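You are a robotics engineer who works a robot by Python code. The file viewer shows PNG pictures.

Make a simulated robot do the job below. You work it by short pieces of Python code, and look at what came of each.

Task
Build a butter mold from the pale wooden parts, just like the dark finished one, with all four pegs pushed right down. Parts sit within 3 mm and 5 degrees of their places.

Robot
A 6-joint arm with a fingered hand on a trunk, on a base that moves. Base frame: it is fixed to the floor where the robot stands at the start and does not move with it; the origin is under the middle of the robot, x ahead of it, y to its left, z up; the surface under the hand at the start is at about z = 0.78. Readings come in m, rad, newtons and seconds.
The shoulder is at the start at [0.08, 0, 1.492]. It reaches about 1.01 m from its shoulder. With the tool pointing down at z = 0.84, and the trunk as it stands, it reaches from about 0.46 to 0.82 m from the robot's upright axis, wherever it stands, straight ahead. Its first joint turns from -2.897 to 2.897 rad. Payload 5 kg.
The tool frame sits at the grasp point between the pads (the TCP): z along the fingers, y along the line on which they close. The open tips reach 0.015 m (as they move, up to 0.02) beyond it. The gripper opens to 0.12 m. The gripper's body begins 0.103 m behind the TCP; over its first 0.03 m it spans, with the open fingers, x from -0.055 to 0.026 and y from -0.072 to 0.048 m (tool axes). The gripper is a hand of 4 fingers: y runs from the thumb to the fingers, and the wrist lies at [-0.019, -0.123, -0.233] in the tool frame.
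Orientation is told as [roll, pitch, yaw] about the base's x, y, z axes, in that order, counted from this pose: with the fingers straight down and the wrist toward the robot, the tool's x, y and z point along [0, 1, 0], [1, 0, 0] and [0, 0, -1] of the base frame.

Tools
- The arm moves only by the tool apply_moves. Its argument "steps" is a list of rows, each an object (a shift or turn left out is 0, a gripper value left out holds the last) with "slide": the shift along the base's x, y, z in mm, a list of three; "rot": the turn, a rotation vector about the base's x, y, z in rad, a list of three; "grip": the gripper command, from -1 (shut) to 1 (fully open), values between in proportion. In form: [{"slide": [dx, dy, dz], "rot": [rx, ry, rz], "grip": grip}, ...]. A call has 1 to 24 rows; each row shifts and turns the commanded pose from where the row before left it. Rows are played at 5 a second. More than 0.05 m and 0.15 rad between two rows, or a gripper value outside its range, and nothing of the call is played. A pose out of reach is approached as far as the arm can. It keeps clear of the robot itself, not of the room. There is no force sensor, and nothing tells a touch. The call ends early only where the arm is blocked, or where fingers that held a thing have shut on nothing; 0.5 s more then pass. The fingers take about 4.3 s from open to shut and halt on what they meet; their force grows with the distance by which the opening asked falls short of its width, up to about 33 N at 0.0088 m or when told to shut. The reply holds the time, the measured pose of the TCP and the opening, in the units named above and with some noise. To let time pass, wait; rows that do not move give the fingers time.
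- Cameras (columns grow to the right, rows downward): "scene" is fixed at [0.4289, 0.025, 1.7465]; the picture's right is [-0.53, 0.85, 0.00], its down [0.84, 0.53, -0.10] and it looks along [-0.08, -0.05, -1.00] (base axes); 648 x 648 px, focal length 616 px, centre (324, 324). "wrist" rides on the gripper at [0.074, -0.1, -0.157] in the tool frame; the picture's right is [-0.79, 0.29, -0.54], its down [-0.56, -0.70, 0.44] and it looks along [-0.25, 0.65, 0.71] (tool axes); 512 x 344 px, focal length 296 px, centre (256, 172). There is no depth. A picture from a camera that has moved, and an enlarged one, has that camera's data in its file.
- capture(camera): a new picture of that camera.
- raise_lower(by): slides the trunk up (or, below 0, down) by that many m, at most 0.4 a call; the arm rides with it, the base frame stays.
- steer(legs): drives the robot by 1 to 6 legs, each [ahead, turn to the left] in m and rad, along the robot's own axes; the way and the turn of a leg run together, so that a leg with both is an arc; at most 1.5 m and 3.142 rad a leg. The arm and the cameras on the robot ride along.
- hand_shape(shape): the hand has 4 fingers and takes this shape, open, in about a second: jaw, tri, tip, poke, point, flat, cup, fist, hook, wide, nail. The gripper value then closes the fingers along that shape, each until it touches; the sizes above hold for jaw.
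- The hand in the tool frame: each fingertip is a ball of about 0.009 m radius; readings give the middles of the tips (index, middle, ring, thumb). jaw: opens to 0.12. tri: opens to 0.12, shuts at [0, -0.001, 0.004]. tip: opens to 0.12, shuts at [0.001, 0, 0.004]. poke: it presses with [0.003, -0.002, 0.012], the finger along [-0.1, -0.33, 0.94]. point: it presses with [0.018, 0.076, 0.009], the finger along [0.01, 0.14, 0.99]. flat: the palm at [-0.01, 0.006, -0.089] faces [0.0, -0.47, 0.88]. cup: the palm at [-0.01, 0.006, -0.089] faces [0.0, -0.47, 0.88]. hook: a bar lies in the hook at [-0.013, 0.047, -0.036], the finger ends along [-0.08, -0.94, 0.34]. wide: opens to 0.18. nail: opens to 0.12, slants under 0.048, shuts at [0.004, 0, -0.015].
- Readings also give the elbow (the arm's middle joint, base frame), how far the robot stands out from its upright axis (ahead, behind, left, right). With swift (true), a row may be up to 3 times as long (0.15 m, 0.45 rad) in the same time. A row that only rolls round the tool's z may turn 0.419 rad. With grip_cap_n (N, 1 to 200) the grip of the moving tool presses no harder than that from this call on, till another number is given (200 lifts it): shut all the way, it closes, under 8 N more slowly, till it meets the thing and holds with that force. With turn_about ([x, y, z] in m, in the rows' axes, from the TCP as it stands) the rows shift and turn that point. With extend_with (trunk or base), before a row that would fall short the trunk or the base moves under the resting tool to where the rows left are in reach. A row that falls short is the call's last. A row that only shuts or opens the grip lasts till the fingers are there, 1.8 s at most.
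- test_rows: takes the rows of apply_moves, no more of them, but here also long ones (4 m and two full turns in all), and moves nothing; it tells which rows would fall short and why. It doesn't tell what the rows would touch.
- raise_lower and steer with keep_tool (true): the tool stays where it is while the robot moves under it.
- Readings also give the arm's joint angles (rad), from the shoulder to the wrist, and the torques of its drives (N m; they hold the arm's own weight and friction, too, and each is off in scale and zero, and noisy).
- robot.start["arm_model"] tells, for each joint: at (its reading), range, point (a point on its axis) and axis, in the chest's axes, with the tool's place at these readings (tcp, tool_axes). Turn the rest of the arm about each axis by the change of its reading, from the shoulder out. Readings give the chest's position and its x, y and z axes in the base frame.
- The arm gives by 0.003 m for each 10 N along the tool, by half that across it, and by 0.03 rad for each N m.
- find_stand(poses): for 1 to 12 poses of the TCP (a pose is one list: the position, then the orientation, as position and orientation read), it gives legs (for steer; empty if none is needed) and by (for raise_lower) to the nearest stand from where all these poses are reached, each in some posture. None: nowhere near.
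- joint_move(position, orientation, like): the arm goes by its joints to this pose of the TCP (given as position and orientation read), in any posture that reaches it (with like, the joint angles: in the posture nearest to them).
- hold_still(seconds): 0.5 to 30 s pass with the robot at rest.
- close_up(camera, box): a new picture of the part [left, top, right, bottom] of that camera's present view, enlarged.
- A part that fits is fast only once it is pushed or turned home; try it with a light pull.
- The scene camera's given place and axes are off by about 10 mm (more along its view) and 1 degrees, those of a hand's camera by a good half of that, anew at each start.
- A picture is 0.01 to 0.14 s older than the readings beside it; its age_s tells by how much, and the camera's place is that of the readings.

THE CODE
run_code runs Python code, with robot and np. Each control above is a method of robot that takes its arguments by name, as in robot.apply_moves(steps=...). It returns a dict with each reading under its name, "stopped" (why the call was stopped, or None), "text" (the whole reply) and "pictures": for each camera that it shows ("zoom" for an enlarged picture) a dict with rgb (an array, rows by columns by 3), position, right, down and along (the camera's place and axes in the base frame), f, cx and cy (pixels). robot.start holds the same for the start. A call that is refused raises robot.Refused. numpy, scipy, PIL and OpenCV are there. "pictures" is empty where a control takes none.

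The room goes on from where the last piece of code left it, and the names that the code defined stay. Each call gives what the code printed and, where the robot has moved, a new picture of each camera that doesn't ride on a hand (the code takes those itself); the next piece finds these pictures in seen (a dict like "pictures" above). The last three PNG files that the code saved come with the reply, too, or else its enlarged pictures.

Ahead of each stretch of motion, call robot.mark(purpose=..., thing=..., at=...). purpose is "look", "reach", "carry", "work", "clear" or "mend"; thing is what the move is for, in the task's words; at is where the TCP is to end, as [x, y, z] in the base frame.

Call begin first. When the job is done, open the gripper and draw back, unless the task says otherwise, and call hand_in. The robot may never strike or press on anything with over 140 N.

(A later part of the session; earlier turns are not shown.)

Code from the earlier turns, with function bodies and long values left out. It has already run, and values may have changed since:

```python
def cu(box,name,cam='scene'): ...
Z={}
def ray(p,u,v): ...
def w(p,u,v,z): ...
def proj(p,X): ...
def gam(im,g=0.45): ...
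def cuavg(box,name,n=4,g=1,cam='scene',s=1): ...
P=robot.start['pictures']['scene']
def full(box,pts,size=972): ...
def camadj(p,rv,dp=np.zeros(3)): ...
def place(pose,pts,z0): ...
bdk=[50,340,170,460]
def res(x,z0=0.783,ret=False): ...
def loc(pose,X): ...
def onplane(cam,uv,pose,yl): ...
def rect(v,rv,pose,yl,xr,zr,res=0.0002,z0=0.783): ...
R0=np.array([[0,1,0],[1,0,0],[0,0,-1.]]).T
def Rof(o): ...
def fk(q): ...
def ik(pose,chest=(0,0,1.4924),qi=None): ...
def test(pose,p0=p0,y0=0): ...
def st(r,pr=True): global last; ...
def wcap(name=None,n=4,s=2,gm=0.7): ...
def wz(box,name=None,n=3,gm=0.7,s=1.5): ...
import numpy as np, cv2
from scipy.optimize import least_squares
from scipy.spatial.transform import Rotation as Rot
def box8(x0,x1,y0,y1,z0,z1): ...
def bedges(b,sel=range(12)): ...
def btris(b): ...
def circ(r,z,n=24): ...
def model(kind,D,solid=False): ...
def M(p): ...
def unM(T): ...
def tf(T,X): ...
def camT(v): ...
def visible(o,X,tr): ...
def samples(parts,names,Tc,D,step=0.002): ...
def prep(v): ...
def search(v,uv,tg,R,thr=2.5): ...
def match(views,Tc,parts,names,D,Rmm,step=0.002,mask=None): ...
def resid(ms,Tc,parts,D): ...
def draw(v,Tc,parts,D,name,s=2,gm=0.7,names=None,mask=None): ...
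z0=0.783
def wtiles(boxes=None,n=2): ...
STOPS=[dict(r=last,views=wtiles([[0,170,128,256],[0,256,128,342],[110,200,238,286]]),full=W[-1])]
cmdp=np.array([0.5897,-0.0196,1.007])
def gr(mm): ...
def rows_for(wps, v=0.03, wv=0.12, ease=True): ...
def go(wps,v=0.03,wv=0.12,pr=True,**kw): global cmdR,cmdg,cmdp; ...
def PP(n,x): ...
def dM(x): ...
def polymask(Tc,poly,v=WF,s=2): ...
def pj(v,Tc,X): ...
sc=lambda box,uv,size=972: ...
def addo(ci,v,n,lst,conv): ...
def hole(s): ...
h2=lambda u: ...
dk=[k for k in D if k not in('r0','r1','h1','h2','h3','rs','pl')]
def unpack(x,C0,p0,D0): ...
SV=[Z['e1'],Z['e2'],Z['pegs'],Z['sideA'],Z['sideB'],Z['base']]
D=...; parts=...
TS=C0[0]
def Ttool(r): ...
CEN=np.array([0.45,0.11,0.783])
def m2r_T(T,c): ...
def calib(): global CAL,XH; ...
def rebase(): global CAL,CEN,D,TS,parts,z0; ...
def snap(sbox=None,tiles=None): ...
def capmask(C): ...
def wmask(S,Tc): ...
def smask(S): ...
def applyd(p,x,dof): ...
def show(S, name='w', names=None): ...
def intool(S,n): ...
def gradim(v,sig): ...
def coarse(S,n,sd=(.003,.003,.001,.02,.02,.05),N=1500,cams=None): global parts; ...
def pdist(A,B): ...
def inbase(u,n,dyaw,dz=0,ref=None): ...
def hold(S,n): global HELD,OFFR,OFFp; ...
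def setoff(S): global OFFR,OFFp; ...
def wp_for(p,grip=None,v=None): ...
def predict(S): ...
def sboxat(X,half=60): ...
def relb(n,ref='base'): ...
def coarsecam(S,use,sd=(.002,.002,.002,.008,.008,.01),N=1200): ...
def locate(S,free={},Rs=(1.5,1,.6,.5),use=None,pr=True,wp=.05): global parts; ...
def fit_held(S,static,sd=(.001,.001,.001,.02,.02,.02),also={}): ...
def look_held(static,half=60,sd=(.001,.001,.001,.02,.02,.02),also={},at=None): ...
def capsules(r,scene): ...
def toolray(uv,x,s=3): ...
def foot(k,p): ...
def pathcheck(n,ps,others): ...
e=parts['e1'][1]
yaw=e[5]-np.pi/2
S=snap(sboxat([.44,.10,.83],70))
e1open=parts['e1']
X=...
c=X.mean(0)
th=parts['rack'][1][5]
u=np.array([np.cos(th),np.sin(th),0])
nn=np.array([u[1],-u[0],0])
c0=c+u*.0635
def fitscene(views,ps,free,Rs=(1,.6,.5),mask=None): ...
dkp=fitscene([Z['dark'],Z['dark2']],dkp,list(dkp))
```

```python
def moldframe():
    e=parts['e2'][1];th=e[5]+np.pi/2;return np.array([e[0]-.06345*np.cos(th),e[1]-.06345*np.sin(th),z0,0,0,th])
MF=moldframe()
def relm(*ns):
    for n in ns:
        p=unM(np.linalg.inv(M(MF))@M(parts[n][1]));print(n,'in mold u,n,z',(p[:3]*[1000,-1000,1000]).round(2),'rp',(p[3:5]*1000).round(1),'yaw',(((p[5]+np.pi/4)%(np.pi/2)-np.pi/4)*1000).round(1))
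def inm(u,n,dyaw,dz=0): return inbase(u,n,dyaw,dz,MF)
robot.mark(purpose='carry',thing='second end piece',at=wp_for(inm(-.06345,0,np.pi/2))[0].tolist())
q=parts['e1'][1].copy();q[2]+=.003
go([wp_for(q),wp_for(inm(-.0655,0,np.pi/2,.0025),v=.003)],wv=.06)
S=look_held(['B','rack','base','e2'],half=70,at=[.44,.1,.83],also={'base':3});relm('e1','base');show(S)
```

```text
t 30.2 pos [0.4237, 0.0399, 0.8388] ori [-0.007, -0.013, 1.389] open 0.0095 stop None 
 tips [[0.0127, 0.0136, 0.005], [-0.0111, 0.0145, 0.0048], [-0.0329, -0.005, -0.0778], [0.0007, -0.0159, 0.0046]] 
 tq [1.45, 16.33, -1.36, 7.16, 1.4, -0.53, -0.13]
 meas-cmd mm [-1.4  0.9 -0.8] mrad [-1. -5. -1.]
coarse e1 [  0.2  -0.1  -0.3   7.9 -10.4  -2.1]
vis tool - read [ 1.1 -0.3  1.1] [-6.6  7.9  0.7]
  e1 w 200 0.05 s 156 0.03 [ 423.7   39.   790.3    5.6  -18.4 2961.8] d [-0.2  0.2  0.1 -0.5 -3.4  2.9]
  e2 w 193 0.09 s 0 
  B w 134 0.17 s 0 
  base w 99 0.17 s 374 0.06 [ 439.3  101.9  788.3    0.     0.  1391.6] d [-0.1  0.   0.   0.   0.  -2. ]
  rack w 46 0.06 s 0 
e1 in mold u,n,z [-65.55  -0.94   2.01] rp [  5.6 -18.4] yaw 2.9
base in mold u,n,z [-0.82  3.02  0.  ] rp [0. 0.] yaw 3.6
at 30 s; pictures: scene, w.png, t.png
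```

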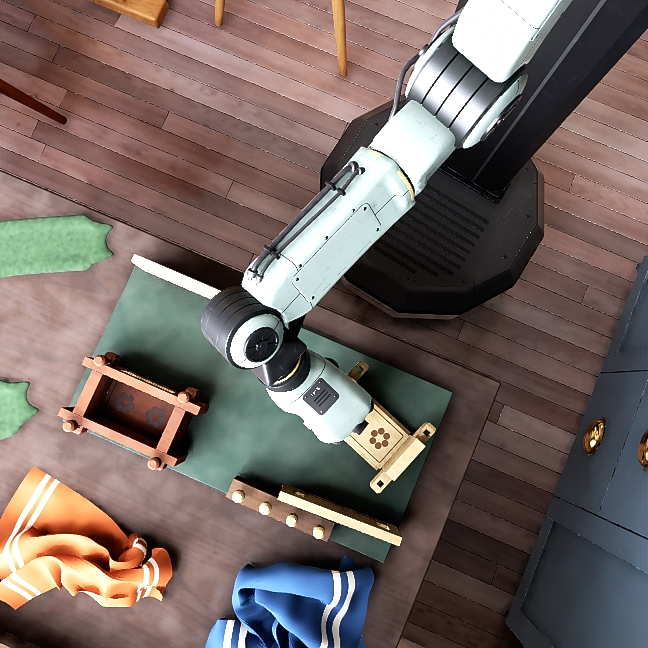

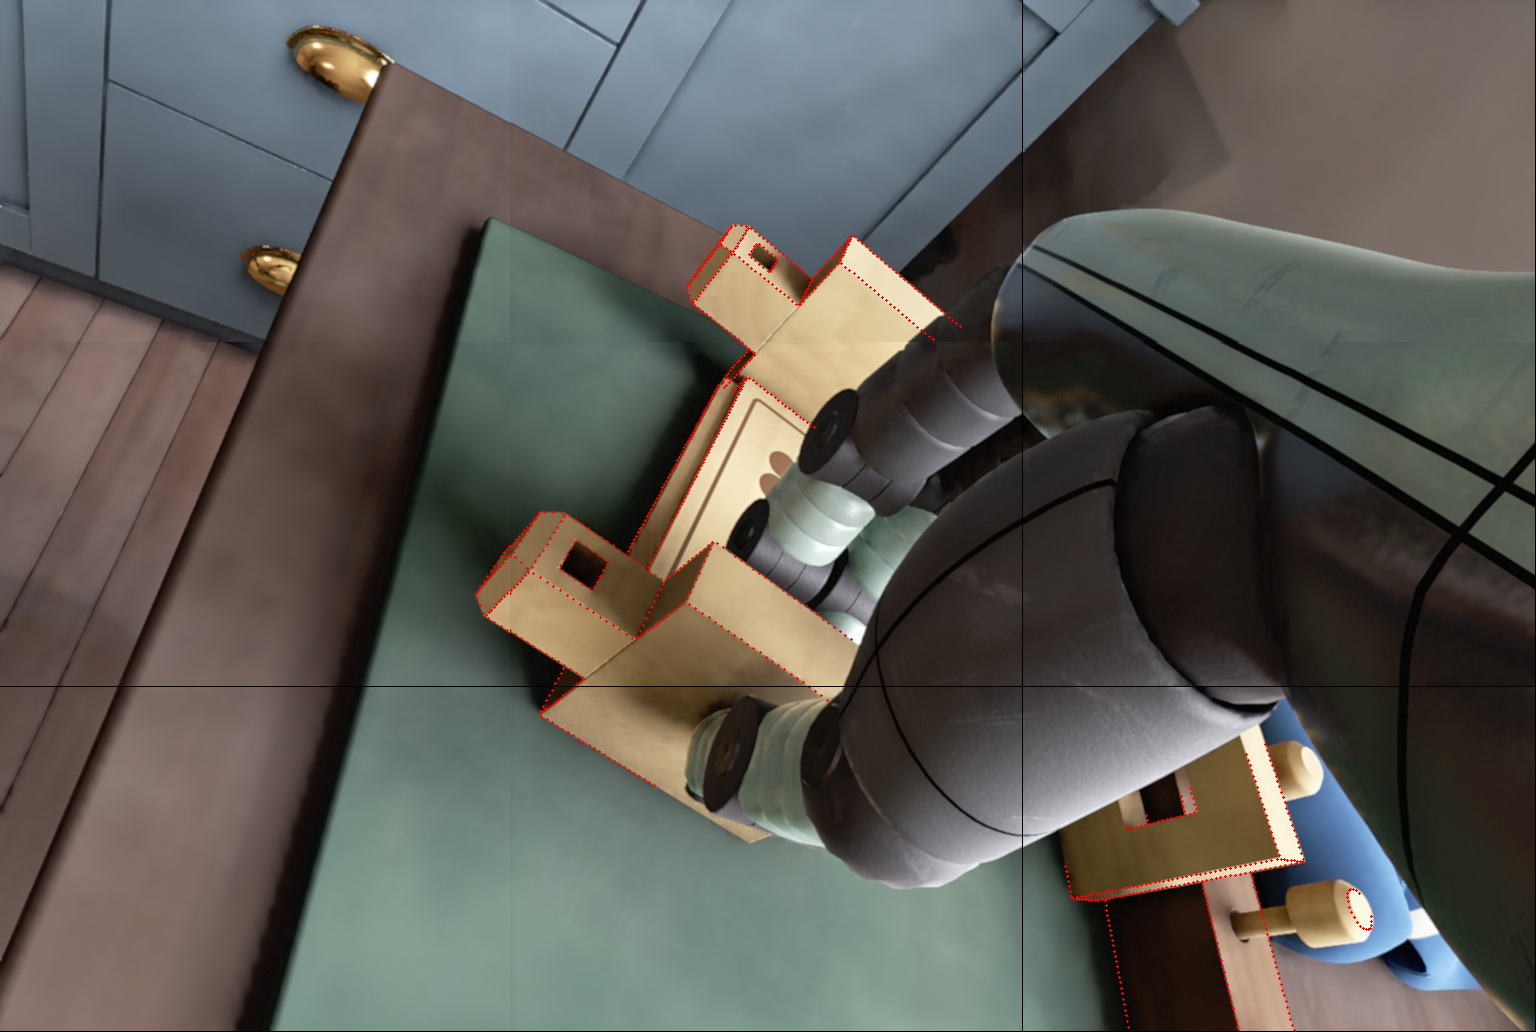

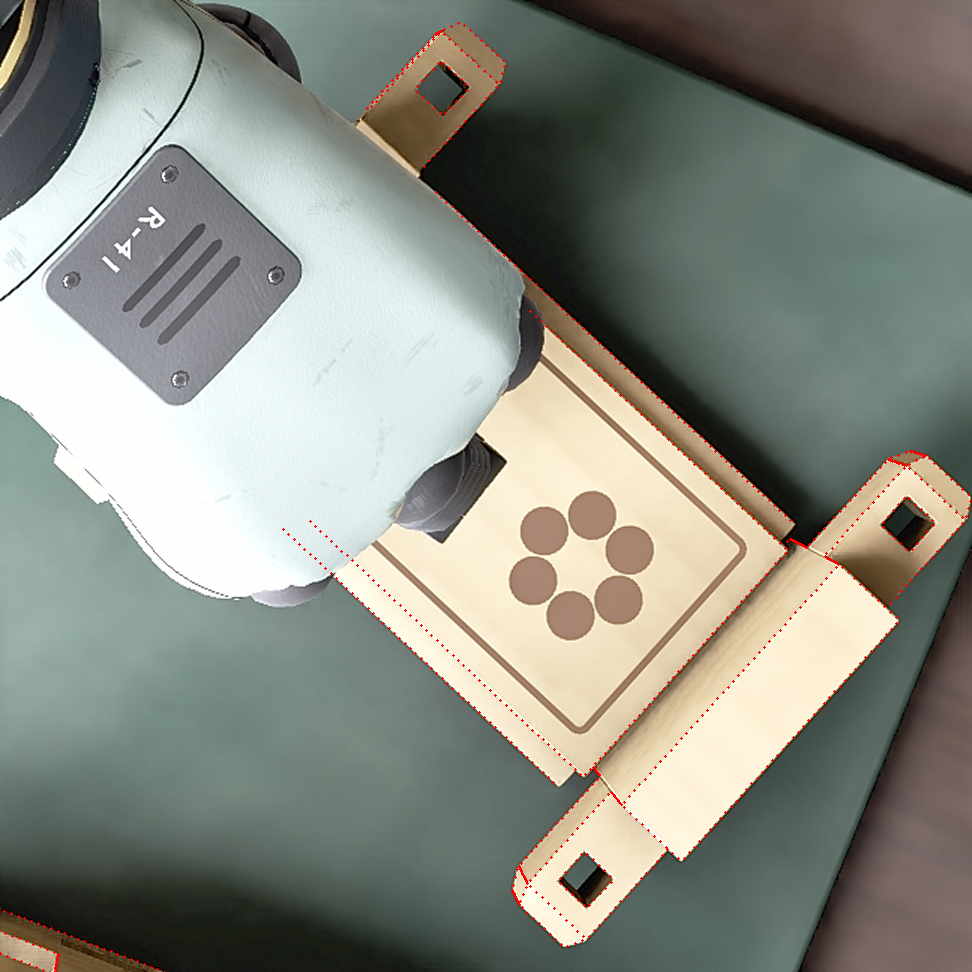

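```python
import time
from scipy.sparse import lil_matrix
print(len(STOPS))
Scur=S
# initial poses in the present frame, from the first scene pictures
ini={'e1':('end',np.array([.5263,.0905,z0,0,0,1.7284])),'e2':('end',np.array([.4697,.1975,z0,0,0,.1616])),'base':('base',np.array([.4395,.1025,z0,0,0,1.3935])),'A':parts['A'],'B':parts['B'],'rack':parts['rack']}
ini=fitscene(SV,ini,list(ini))
ALL={**{k+'0':ini[k] for k in('e1','e2','base')},'A':ini['A'],'B':ini['B'],'rack':ini['rack'],'e2':parts['e2'],'base':parts['base']}
def cfg(i): return ['A','B','rack']+(['e10'] if i<=7 else [])+(['e20'] if i<=3 else ['e2'] if i>=7 else [])+(['base0'] if i<=5 else ['base'])
pegs={k:v for k,v in parts.items() if v[0]=='peg'}
def occl(i):
    S=STOPS[i]
    if i in(4,5,6): T=S['Tc']@np.linalg.inv(XH);return {'h':('end',np.r_[T[:2,3]+[0,.002],T[2,3]-.049,0,0,Rot.from_matrix(T[:3,:3]@R0.T).as_euler('xyz')[2]+1.61])}
    if i==8: return {'h':ini['e1']}
    if i in(9,10,11): return {'h':e1open}
    if i==12: return {'h':parts['e1']}
    return {}
an=list(ALL);t0=time.time()
for it in range(2):
    groups=[(-1,match(SV,TS,{**pegs,**{n:ALL[n] for n in cfg(0)}},cfg(0),D,.5,step=.003))]
    for i in(9,11): groups.append((-1,match([STOPS[i]['sc']],TS,{n:ALL[n] for n in cfg(i)},['e2','base'],D,.5,mask=smask(STOPS[i]))))
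    for i,S in enumerate(STOPS):
        ps={**pegs,**occl(i),**{n:ALL[n] for n in cfg(i)}};groups.append((i,match(S['views'],S['Tc'],ps,cfg(i),D,.6,step=.003,mask=wmask(S,S['Tc']))))
    n0=len(dk)+3*len(an)+2
    def un(x):
        Dn={**D,**{k:D[k]+x[i] for i,k in enumerate(dk)}};j=len(dk);pn={n:(ALL[n][0],applyd(ALL[n][1],x[j+3*i:j+3*i+3],3)) for i,n in enumerate(an)}
        T=TS.copy();T[:3,:3]=Rot.from_rotvec([x[n0-2],x[n0-1],0]).as_matrix()@T[:3,:3];T[:3,3]=CEN+Rot.from_rotvec([x[n0-2],x[n0-1],0]).apply(T[:3,3]-CEN)
        return Dn,pn,T,[S['Tc']@dM(x[n0+6*i:n0+6*i+6]) for i,S in enumerate(STOPS)]
    def fl(x):
        Dn,pn,T,Ts=un(x);return [resid(m,T if i<0 else Ts[i],pn,Dn) for i,m in groups]
    x=np.zeros(n0+6*len(STOPS));r0=fl(x);ln=np.cumsum([0]+[len(r) for r in r0]);r0=np.concatenate(r0);J=np.zeros((len(r0),len(x)))
    for j in range(n0):
        d_=x.copy();d_[j]=1e-5;J[:,j]=(np.concatenate(fl(d_))-r0)/1e-5
    for j in range(6):
        d_=x.copy();d_[n0+j::6]=1e-5;col=(np.concatenate(fl(d_))-r0)/1e-5
        for gi,(i,m) in enumerate(groups):
            if i>=0: J[ln[gi]:ln[gi+1],n0+6*i+j]=col[ln[gi]:ln[gi+1]]
    for k in range(25):
        r=r0+J@x;w_=1/(1+(r/.15)**2);x=-np.linalg.solve(J.T@(J*w_[:,None])+np.eye(len(x))*1e3,J.T@(w_*r0))
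    print(len(r),np.median(abs(r0)),np.median(abs(r)),x[n0-2:n0],time.time()-t0)
    D,ALL,TS,Ts=un(x)
    for S,T in zip(STOPS,Ts): S['Tc']=T
print({k:round(float(v)*1000,2) for k,v in D.items()})
for n in('A','B','rack','e2','base'): parts[n]=ALL[n]
s=calib();rebase();print(z0)
S=Scur;locate(S,{'e1':6},Rs=(.7,.5,.5));hold(S,'e1');MF=moldframe();relm('e1','base')
```

```text
13
8090 0.03196266112884152
10611 0.05901696250372178 0.061042406628085195 [ 0.001167   -0.00048025] 1.059652328491211
10521 0.060499831384387755 0.06030440573050943 [ 0.00004077 -0.00001305] 2.1526858806610107
{'Lb': 31.98, 'T': 7.99, 'H': 69.92, 'Ht': 49.98, 'Hb': 26.03, 'Tt': 8.05, 'Lh': 48.38, 'hs': 3.94, 'Lc': 56.87, 'Lt': 61.23, 'cy': 1.96, 'cz': 2.0, 'Ls': 88.17, 'Ts': 6.07, 'Hs': 70.04, 'm0': 54.91, 'm1': 71.83, 'mz0': 25.68, 'mz1': 50.33, 'pL': 55.05, 'pW': 31.94, 'pH': 17.7, 'pW2': 37.35, 'pH2': 8.23, 'pL2': 53.23, 'rkL': 78.05, 'rkW': 14.0, 'rkH': 35.8, 'r0': 5.21, 'r1': 8.1, 'h1': 4.82, 'h2': 13.5, 'h3': 17.36, 'rs': 3.47, 'pl': 67.5}
cal [-0.3 -0.1 -0.2  0.5  1.2  2.4 -0.4  1.7  6.3  4.5 14.5 -0.1 -3.9] 
sd [0.2 0.2 1.  2.  1.6 0.6 0.6 0.6 0.5 0.9 1.3 1.1 1.5] 
res rms 0.88 3.5 [ 0.0679 -0.101  -0.1519]
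0.7881526235607843
vis tool - read [ 0.2 -0.4  0.4] [-2.2  1.4  0.4]
  e1 w 198 0.05 s 157 0.04 [ 423.4   38.9  789.7    3.8  -15.9 2963.1] d [ 0.1  0.1 -0.4 -1.9  2.6  0.9]
  e2 w 189 0.08 s 0 
  B w 136 0.16 s 0 
  base w 84 0.04 s 0 
  rack w 45 0.04 s 0 
e1 in mold u,n,z [-65.62  -0.89   1.58] rp [  3.8 -15.9] yaw 3.6
base in mold u,n,z [-0.88  3.04  0.  ] rp [0. 0.] yaw 6.0
at 30 s; pictures: none, as the robot has not moved
```

```python
go([wp_for(inm(-.0634,0,np.pi/2,.001)),wp_for(inm(-.0632,0,np.pi/2,0))])
S=look_held(['B','rack','e2'],half=70,at=[.44,.1,.83],also={'base':3,'e2':3});relm('e1','base','e2')
```

```text
t 30.7 pos [0.4227, 0.042, 0.8393] ori [-0.018, -0.011, 1.39] open 0.0095 stop None 
 tips [[0.0127, 0.0136, 0.005], [-0.0111, 0.0145, 0.0048], [-0.0329, -0.005, -0.0778], [0.0007, -0.0159, 0.0046]] 
 tq [0.74, 16.08, -0.81, 7.29, 1.36, -0.5, -0.1]
 meas-cmd mm [-3.   0.8  1.2] mrad [4. 1. 3.]
coarse e1 [-0.   0.1 -0.1  7.2 -0.1 -2.8]
vis tool - read [ 2.  -0.4 -0.5] [-0.8 -0.6 -0.2]
  e1 w 194 0.05 s 146 0.03 [ 424.8   40.7  789.2    9.8   -4.9 2965.5] d [-0.1  0.3 -0.1 -1.2 -0.7  3.6]
  e2 w 188 0.08 s 603 0.03 [ 447.7  165.7  788.2    0.     0.  -182. ] d [-0.   0.   0.   0.   0.   0.1]
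  B w 136 0.16 s 0 
  base w 86 0.05 s 353 0.08 [ 439.1  102.2  788.2    0.     0.  1393. ] d [ 0.1  0.3  0.   0.   0.  -1.7]
  rack w 45 0.04 s 0 
e1 in mold u,n,z [-63.65   0.12   1.03] rp [ 9.8 -4.9] yaw 5.9
base in mold u,n,z [-0.58  3.04  0.  ] rp [0. 0.] yaw 4.3
e2 in mold u,n,z [63.46 -0.02  0.  ] rp [0. 0.] yaw 0.1
at 31 s; pictures: scene, w.png, t.png
```

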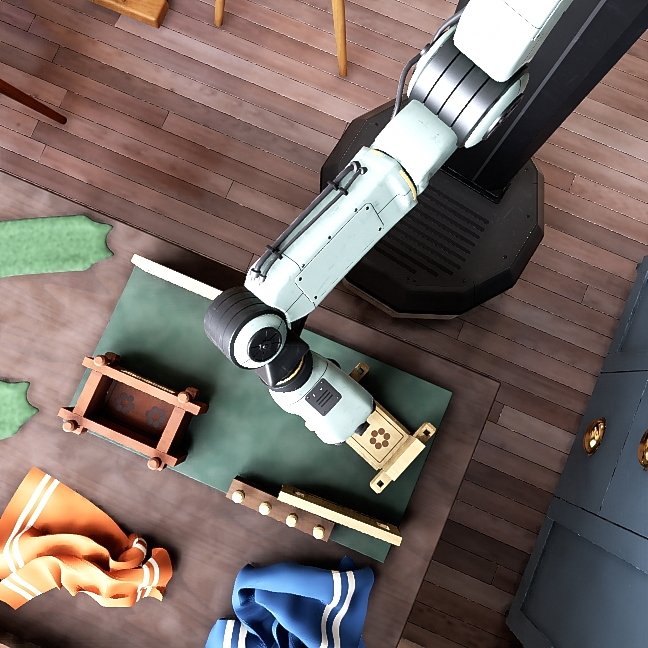

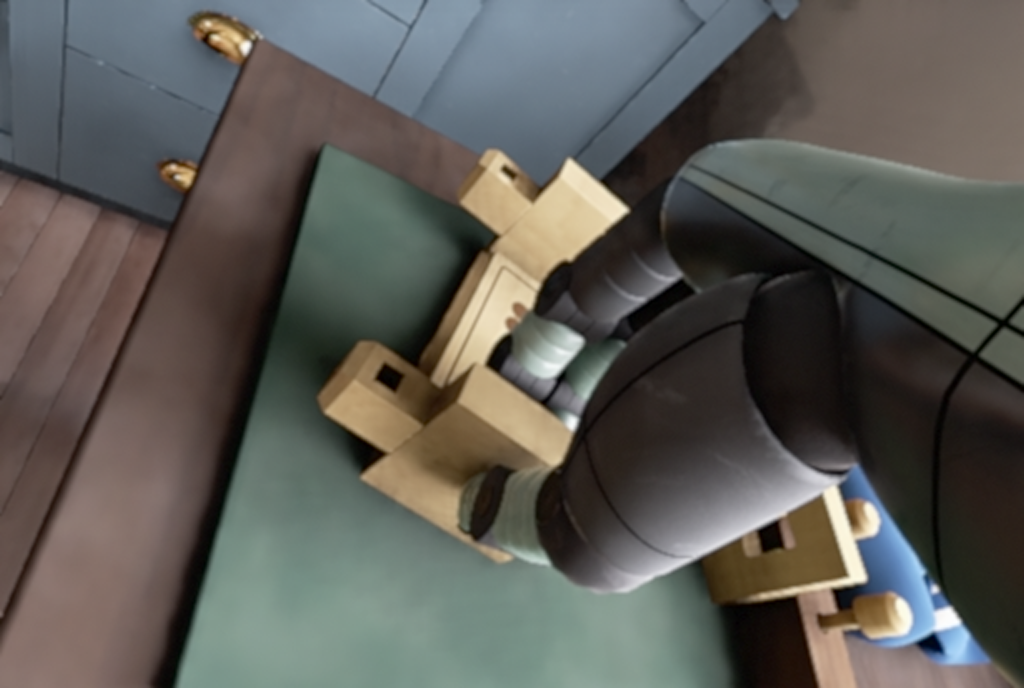

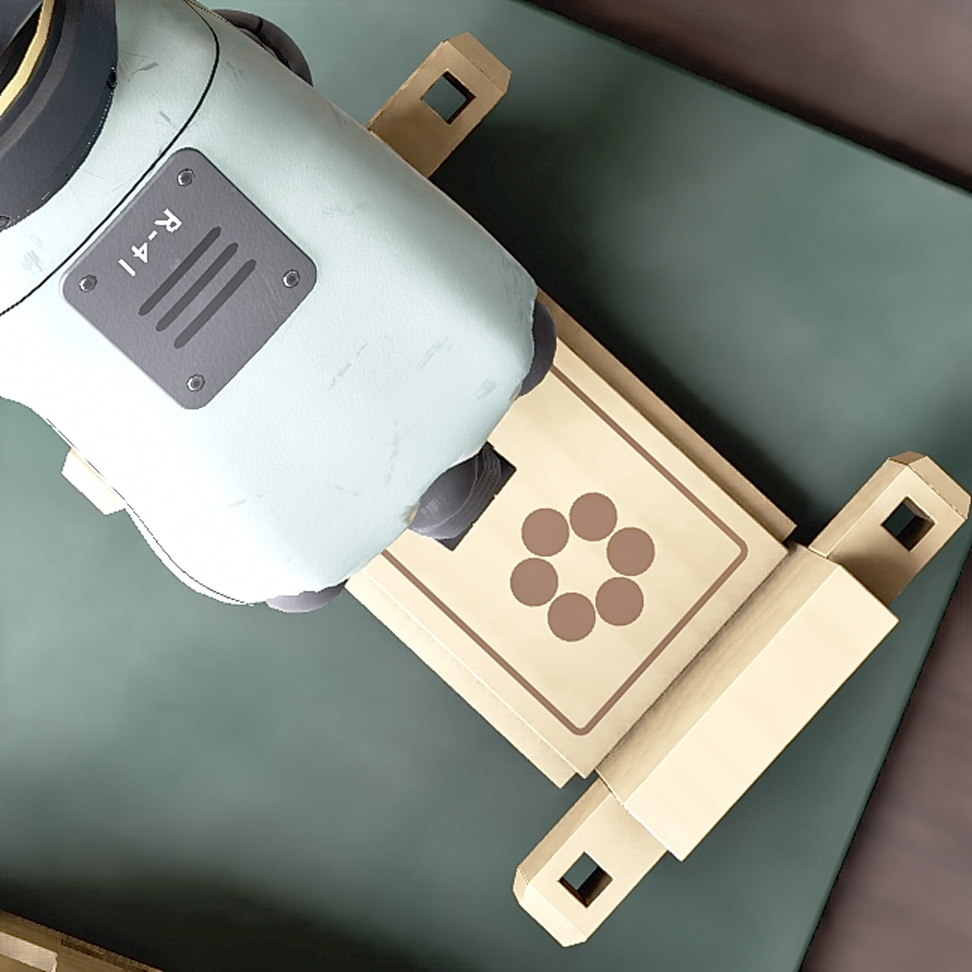

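```python
uvec=np.array([np.cos(MF[5]),np.sin(MF[5]),0]);nvec=np.array([uvec[1],-uvec[0],0])
go([(cmdp+uvec*.0003+[0,0,-.001],None,None)],pr=False)
robot.mark(purpose='clear',thing='second end piece',at=[cmdp[0],cmdp[1],0.885])
go([(None,None,gr(32)),(cmdp+[0,0,.048],None,gr(36),.02)],pr=False)
a=parts['A'][1];yaw=a[5]-np.pi/2
robot.mark(purpose='reach',thing='near side piece',at=[a[0],a[1],0.838])
go([((a[0]+.001,a[1]+.02,0.888),(0,0,yaw),gr(36),.025),((a[0]+.001,a[1],0.876),None,None)])
S=snap(sboxat([.44,.10,.83],72))
parts['e1'][1][2:5]=[z0,0,0]
parts=fitscene([S['sc']],parts,['e1','e2','base']);relm('e1','base','e2')
coarsecam(S,['A']);locate(S,use=['A'],Rs=(.8,.6,.5));intool(S,'A');show(S)
```

```text
meas-cmd mm [-0.2  0.8  1.9] mrad [ 4. -2.  2.]
 meas-cmd mm [-1.2  2.2  0.9] mrad [3. 2. 3.]
t 36.2 pos [0.4025, -0.221, 0.8766] ori [0.002, 0.0, 0.165] open 0.0335 stop None 
 tips [[0.012, 0.027, 0.0048], [-0.0113, 0.0269, 0.0048], [-0.0329, -0.0082, -0.0661], [0.001, -0.0275, 0.0045]] 
 tq [1.43, 13.46, -1.53, 8.0, 0.85, 0.51, -0.1]
 meas-cmd mm [-1.4  1.   0.6] mrad [2. 0. 3.]
1754 0.051870294993397376
e1 in mold u,n,z [-63.49   0.37   0.  ] rp [0. 0.] yaw 4.5
base in mold u,n,z [-0.46  3.03  0.  ] rp [0. 0.] yaw 2.8
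e2 in mold u,n,z [63.46 -0.04  0.  ] rp [0. 0.] yaw -0.1
vis tool - read [ 0.4 -1.7 -0.4] [ 3.  -4.9 -0.2]
  A w 247 0.02 s 0 
tips in part frame [[11.4, -26.8, 83.5], [-11.9, -26.8, 83.4], [-33.9, 8.6, 154.0], [0.3, 27.6, 83.4]]
at 36 s; pictures: scene, w.png, t.png
```

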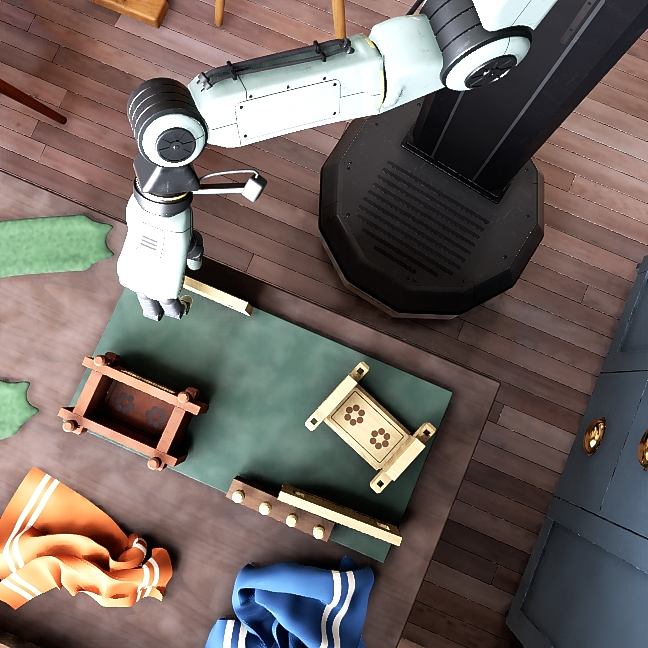

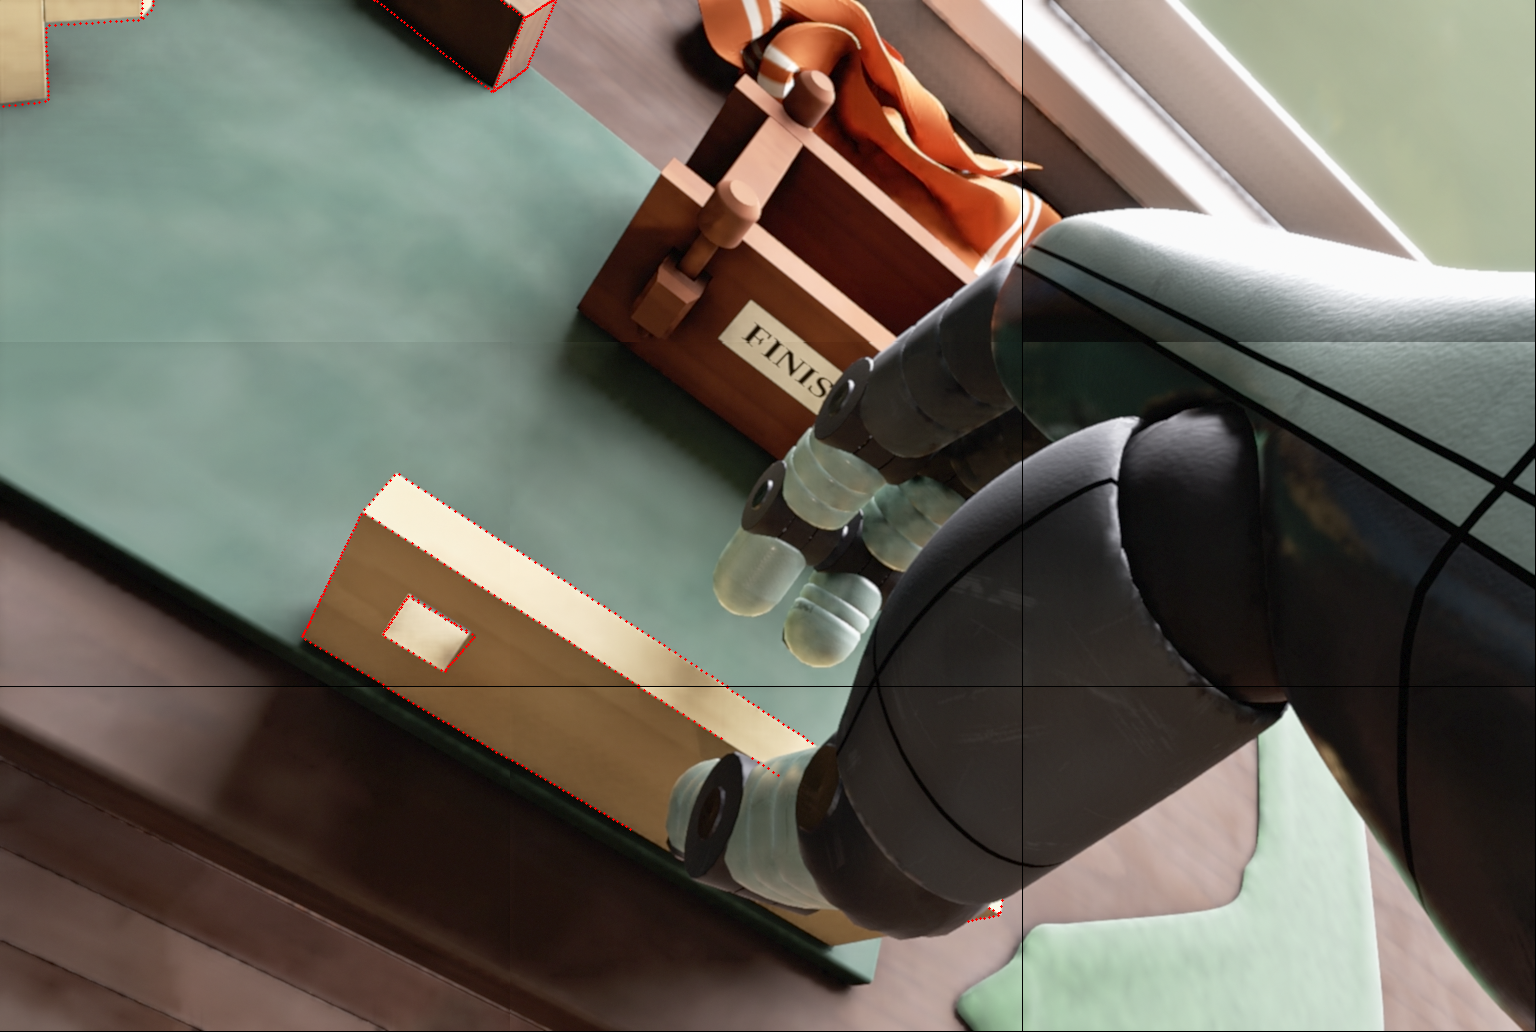

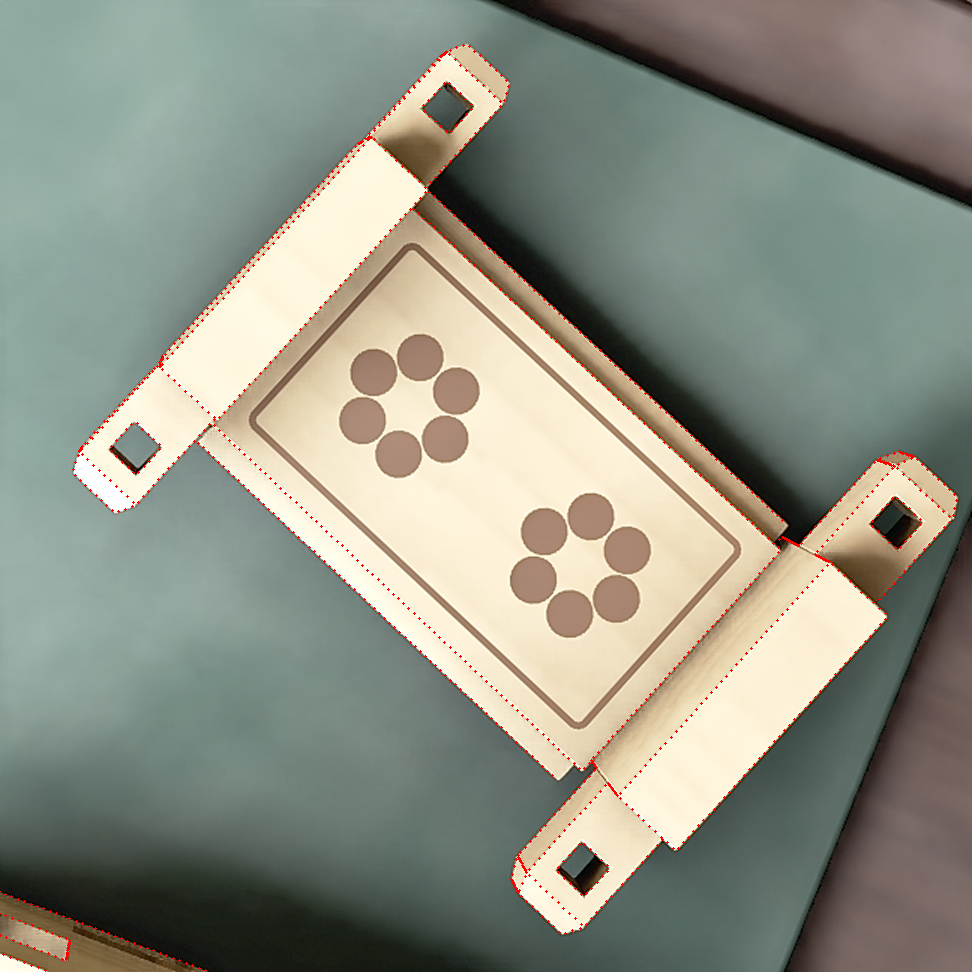

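```python
VDK=(wz([180,15,330,115],None),S['Tc'])
ty=np.array([np.cos(yaw),np.sin(yaw),0])
go([(cmdp+ty*.0009+[0,0,-.039],None,gr(26),.014),(None,None,-1)],grip_cap_n=25)
S=snap(sboxat([.40,-.215,.83],72));S['Tt']=Ttool(S['r'])
parts.update(dkp);parts=fitscene([Z['dark'],Z['dark2']],parts,list(dkp),Rs=(1.5,1,.6))
coarsecam(S,['dA','d2','dB']);locate(S,use=['dA','d2','dB'],Rs=(.8,.6),pr=False)
coarse(S,'A',(.001,.002,.001,.02,.01,.03));locate(S,{'A':6},Rs=(.7,.5,.5));intool(S,'A');hold(S,'A');show(S)
```

```text
t 38.9 pos [0.4034, -0.22, 0.8356] ori [0.001, 0.0, 0.164] open 0.007 stop None 
 tips [[0.0112, 0.0088, 0.0045], [-0.0149, 0.0069, 0.004], [-0.0326, -0.0077, -0.071], [0.0, -0.0168, 0.0031]] 
 tq [1.0, 14.14, -0.71, 7.63, 1.02, 0.49, -0.11]
 meas-cmd mm [-1.4  1.8 -1.4] mrad [1. 0. 2.]
2857 0.05754237629086333
coarse A [ -0.3   3.9   0.9 -12.5  -5.  -21.1]
vis tool - read [ 0.2 -1.  -0.3] [-1.9 -5.4  0.9]
  A w 286 0.04 s 481 0.08 [ 400.1 -222.3  788.7  -16.3   -9.3 1714.9] d [ 0.5  0.2 -0.4 -3.9 -4.2  2.8]
  rack w 2 0.5 s 0 
  d2 w 157 0.12 s 0 
  dA w 203 0.13 s 0 
  dB w 118 0.18 s 0 
tips in part frame [[12.6, -12.9, 41.8], [-13.6, -11.5, 42.6], [-30.7, 1.8, 117.9], [0.8, 12.5, 43.6]]
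at 39 s; pictures: scene, w.png, t.png
```

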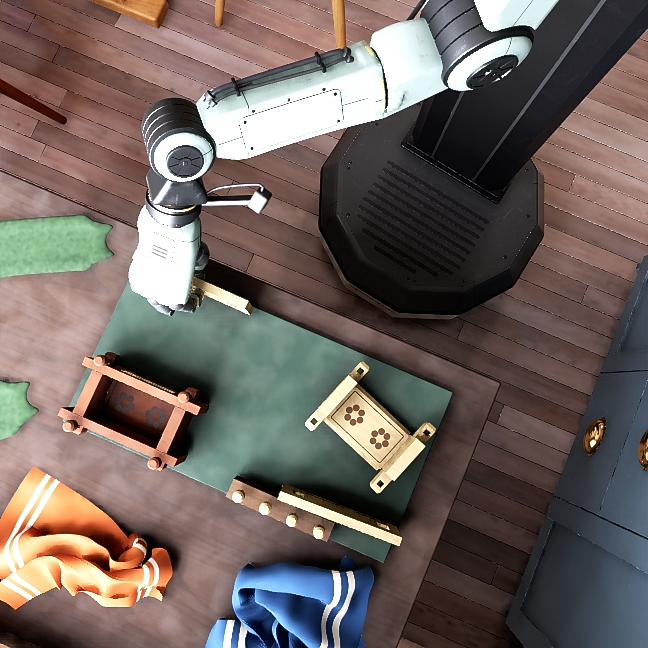

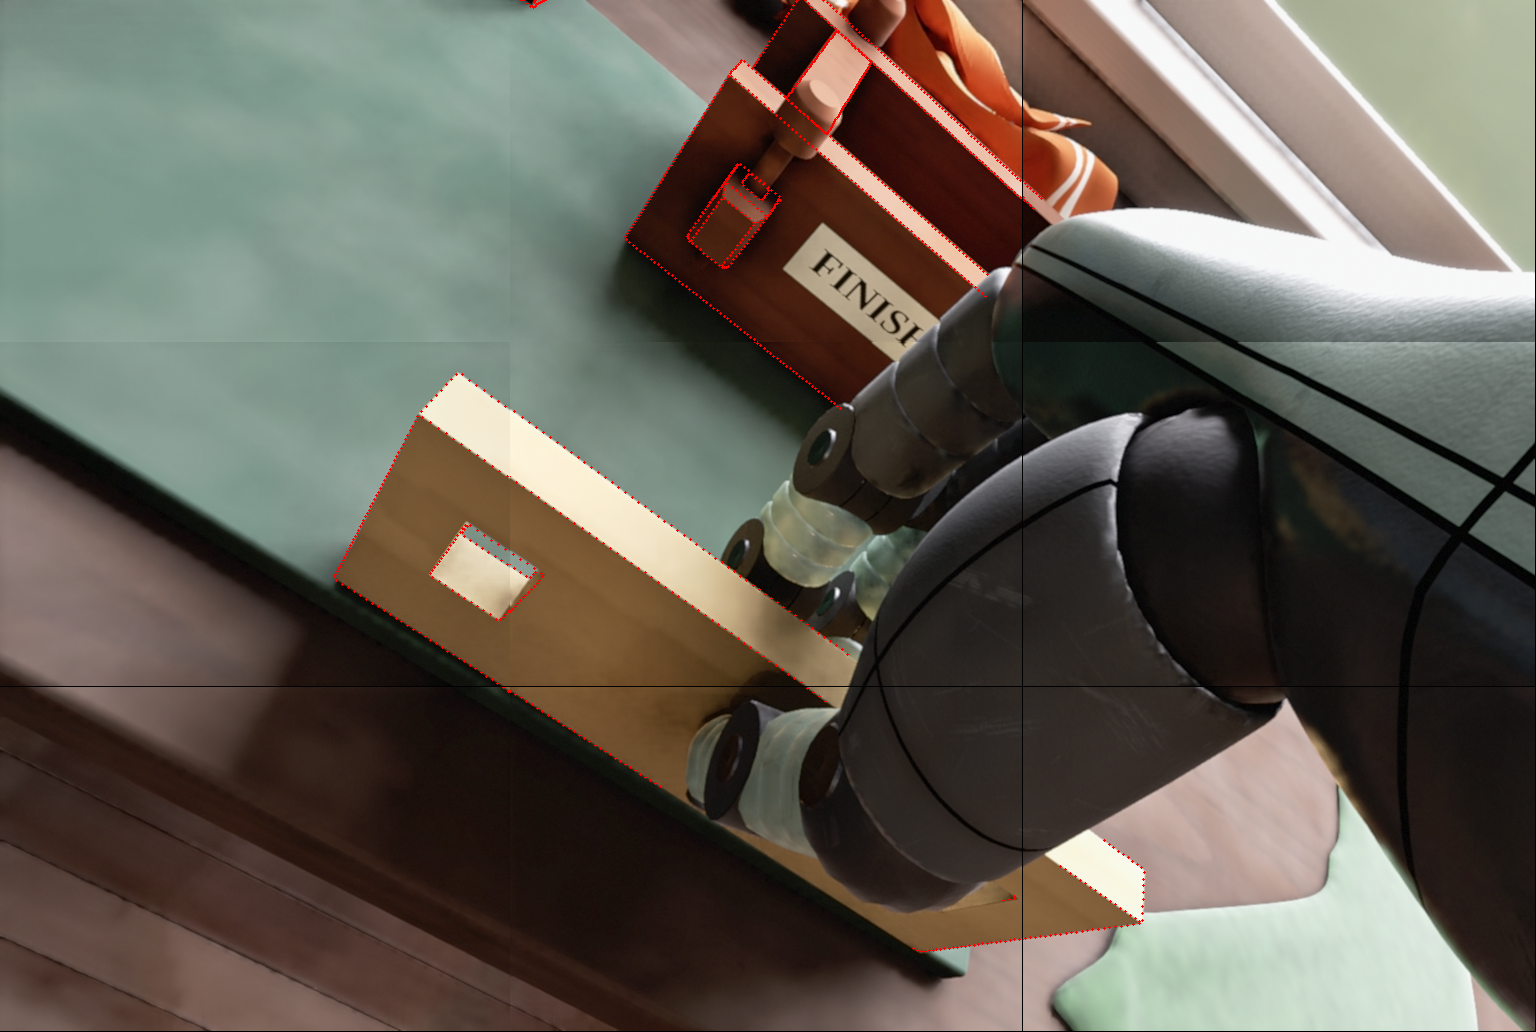

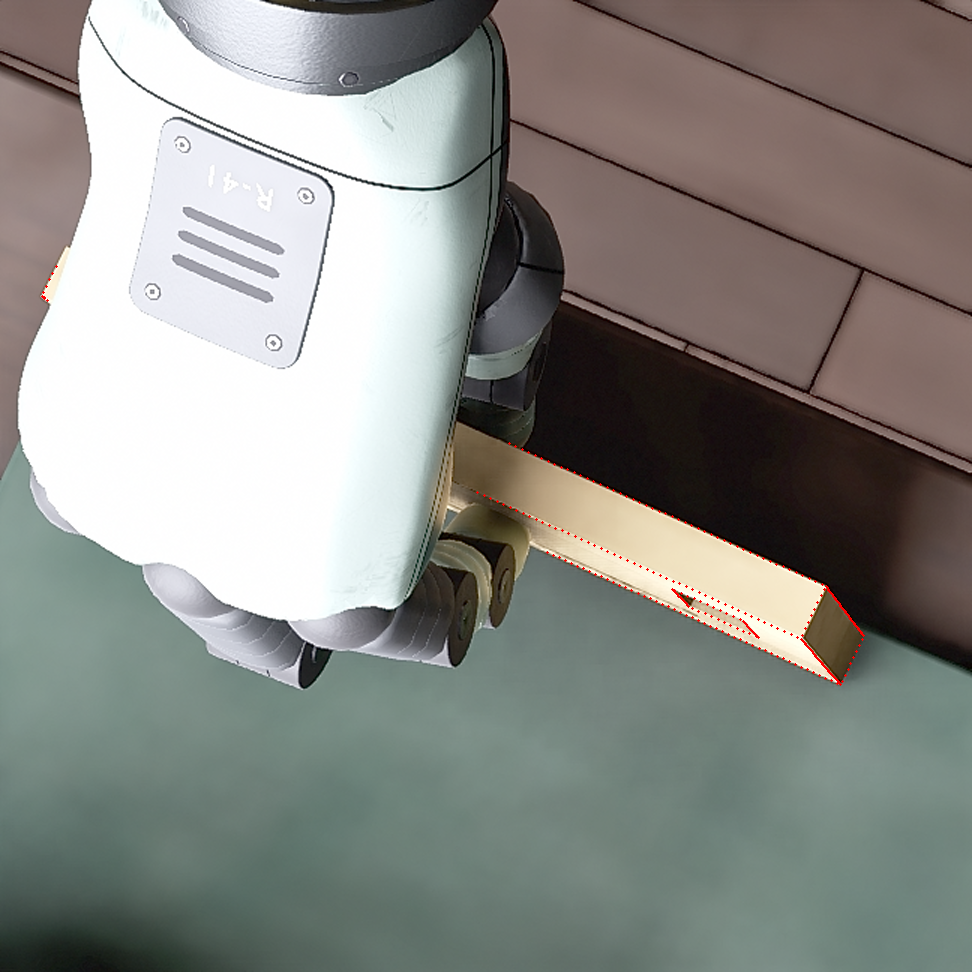

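```python
a=parts['A'][1]
ps=[np.array([a[0],a[1]+.003,z0+.02,0,0,a[5]]),np.array([.385,-.14,z0+.05,0,0,1.62]),inm(-.14,-.082,0.03,.05),inm(-.012,-.079,0,.046),inm(0,-.076,0,.025),inm(0,-.072,0,.003)]
assert pathcheck('A',ps,['e1','e2','base','dA','d2'])>3
robot.mark(purpose='carry',thing='near side piece',at=wp_for(inm(0,-.038,0))[0].tolist())
go([wp_for(ps[0],v=.011)]+[wp_for(p) for p in ps[1:-1]]+[wp_for(ps[-1],v=.009)],v=.03)
S=look_held(['B','rack','e2','base'],half=80,at=[.40,.11,.83]);relm('A');show(S)
```

```text
{'e1': 5.0, 'e2': 4.6, 'base': 31.4, 'dA': 147.0, 'd2': 130.9}
t 43.2 pos [0.3689, 0.1165, 0.839] ori [-0.01, 0.016, -0.167] open 0.0056 stop None 
 tips [[0.0115, 0.0075, 0.0049], [-0.0136, 0.0075, 0.005], [-0.0338, -0.0055, -0.0778], [0.0002, -0.0176, 0.0035]] 
 tq [1.64, 7.96, -0.58, 9.1, -0.73, 0.85, -0.03]
 meas-cmd mm [-2.2  0.6 -0.4] mrad [ 1. -1. -3.]
coarse A [  0.5   0.1  -0.8  13.8 -19.1  -0.3]
vis tool - read [-0.   0.3 -0.7] [-3.6 -2.8  0.2]
  e2 w 121 0.11 s 0 
  A w 280 0.04 s 504 0.03 [ 363.7  117.9  791.2   15.5  -18.8 1383.3] d [ 0.2  0.2 -0.2 -0.3 -2.3  0.5]
  B w 384 0.15 s 0 
  base w 23 0.14 s 0 
  rack w 4 0.18 s 0 
A in mold u,n,z [  1.21 -73.93   3.1 ] rp [ 15.5 -18.8] yaw -5.5
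at 43 s; pictures: scene, w.png, t.png
```

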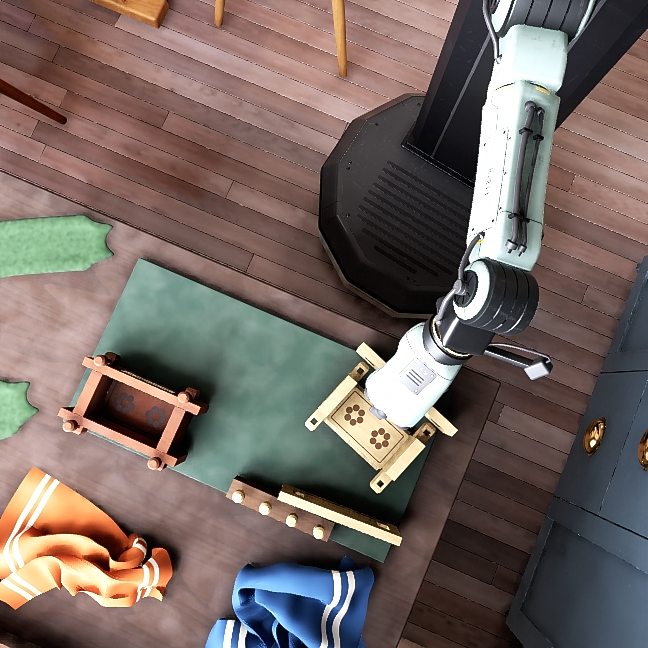

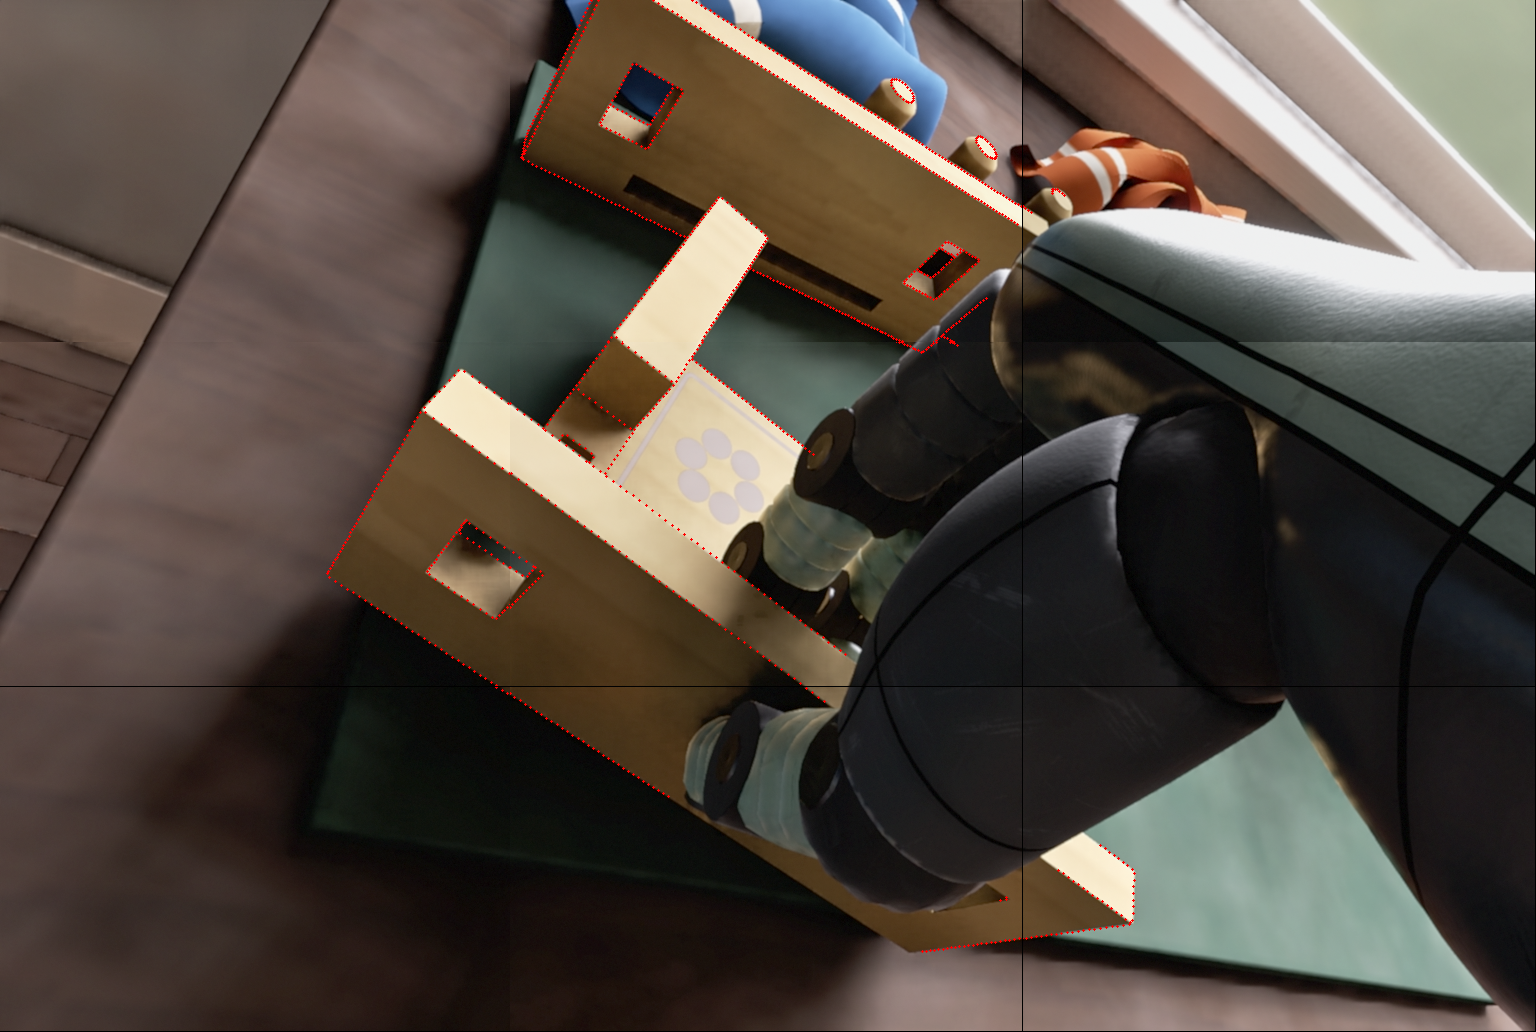

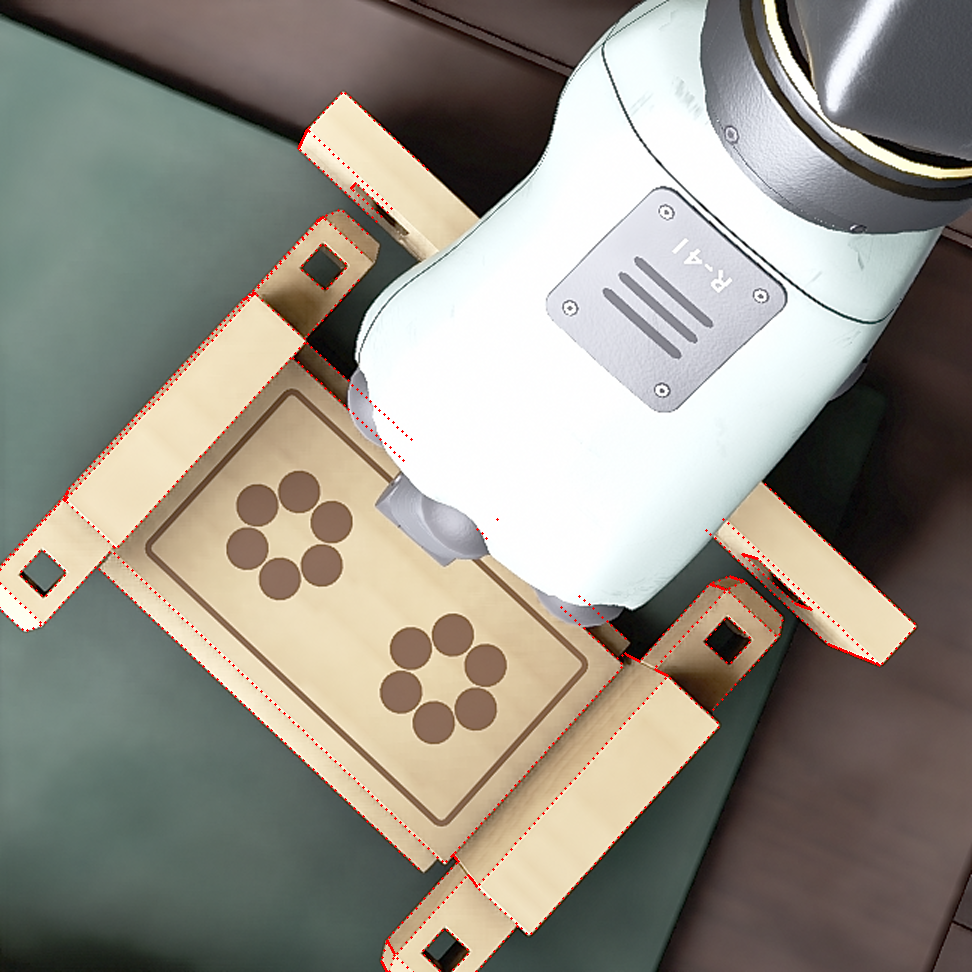

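```python
def mort(n):
    T=np.linalg.inv(M(MF))@M(parts[n][1])
    for s,e in((-1,'e1'),(1,'e2')):
        X=tf(M(parts[n][1]),np.array([s*.06337,0,.038]));Y=tf(np.linalg.inv(M(parts[e][1])),X);sg=np.sign(M(parts[e][1])[:3,1]@uvec)
        print(' mortise vs',e,'du %.2f dz %.2f  depth(38.1=home) %.2f'%(Y[1]*1000*sg,(Y[2]-.038)*1000,abs(Y[0])*1000))
go([wp_for(inm(0,-.0705,0,.0006),v=.004),wp_for(inm(0,-.0665,0,.0003),v=.003)])
S=look_held(['B','rack','e2','base'],half=80,at=[.41,.11,.83],also={'e1':3,'e2':3});relm('A','e1','e2');mort('A')
```

```text
t 44.2 pos [0.3771, 0.1153, 0.837] ori [-0.032, -0.001, -0.158] open 0.0056 stop None 
 tips [[0.0109, 0.0074, 0.0043], [-0.0136, 0.0075, 0.005], [-0.0338, -0.0055, -0.0778], [0.0002, -0.0176, 0.0035]] 
 tq [1.48, 9.17, -1.23, 8.39, -0.75, 0.81, -0.11]
 meas-cmd mm [-0.6  0.9  0.4] mrad [-2. -3.  1.]
coarse A [-0.4 -0.   0.   4.7 -6.1 19.8]
vis tool - read [-1.2 -0.1 -0.5] [-1.2 -3.4  0.1]
  e1 w 0  s 606 0.07 [ 425.1   40.7  788.2    0.     0.  2964.3] d [-0.  -0.1  0.   0.   0.   0.3]
  e2 w 139 0.07 s 599 0.04 [ 447.7  165.7  788.2    0.     0.  -182.2] d [ 0. -0.  0.  0.  0. -0.]
  A w 279 0.04 s 439 0.03 [ 371.2  115.2  789.1    3.6   -5.3 1412. ] d [ 0.  -0.  -0.2  0.7  0.4 -0.3]
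  B w 384 0.1 s 0 
  base w 22 0.21 s 0 
  rack w 4 0.06 s 0 
A in mold u,n,z [ -0.06 -66.09   0.98] rp [ 3.6 -5.3] yaw 23.3
e1 in mold u,n,z [-63.54   0.37   0.  ] rp [0. 0.] yaw 4.8
e2 in mold u,n,z [63.44 -0.03  0.  ] rp [0. 0.] yaw -0.1
 mortise vs e1 du 0.24 dz 0.65  depth(38.1=home) 64.85
 mortise vs e2 du -0.35 dz 1.32  depth(38.1=home) 67.40
at 44 s; pictures: scene, w.png, t.png
```

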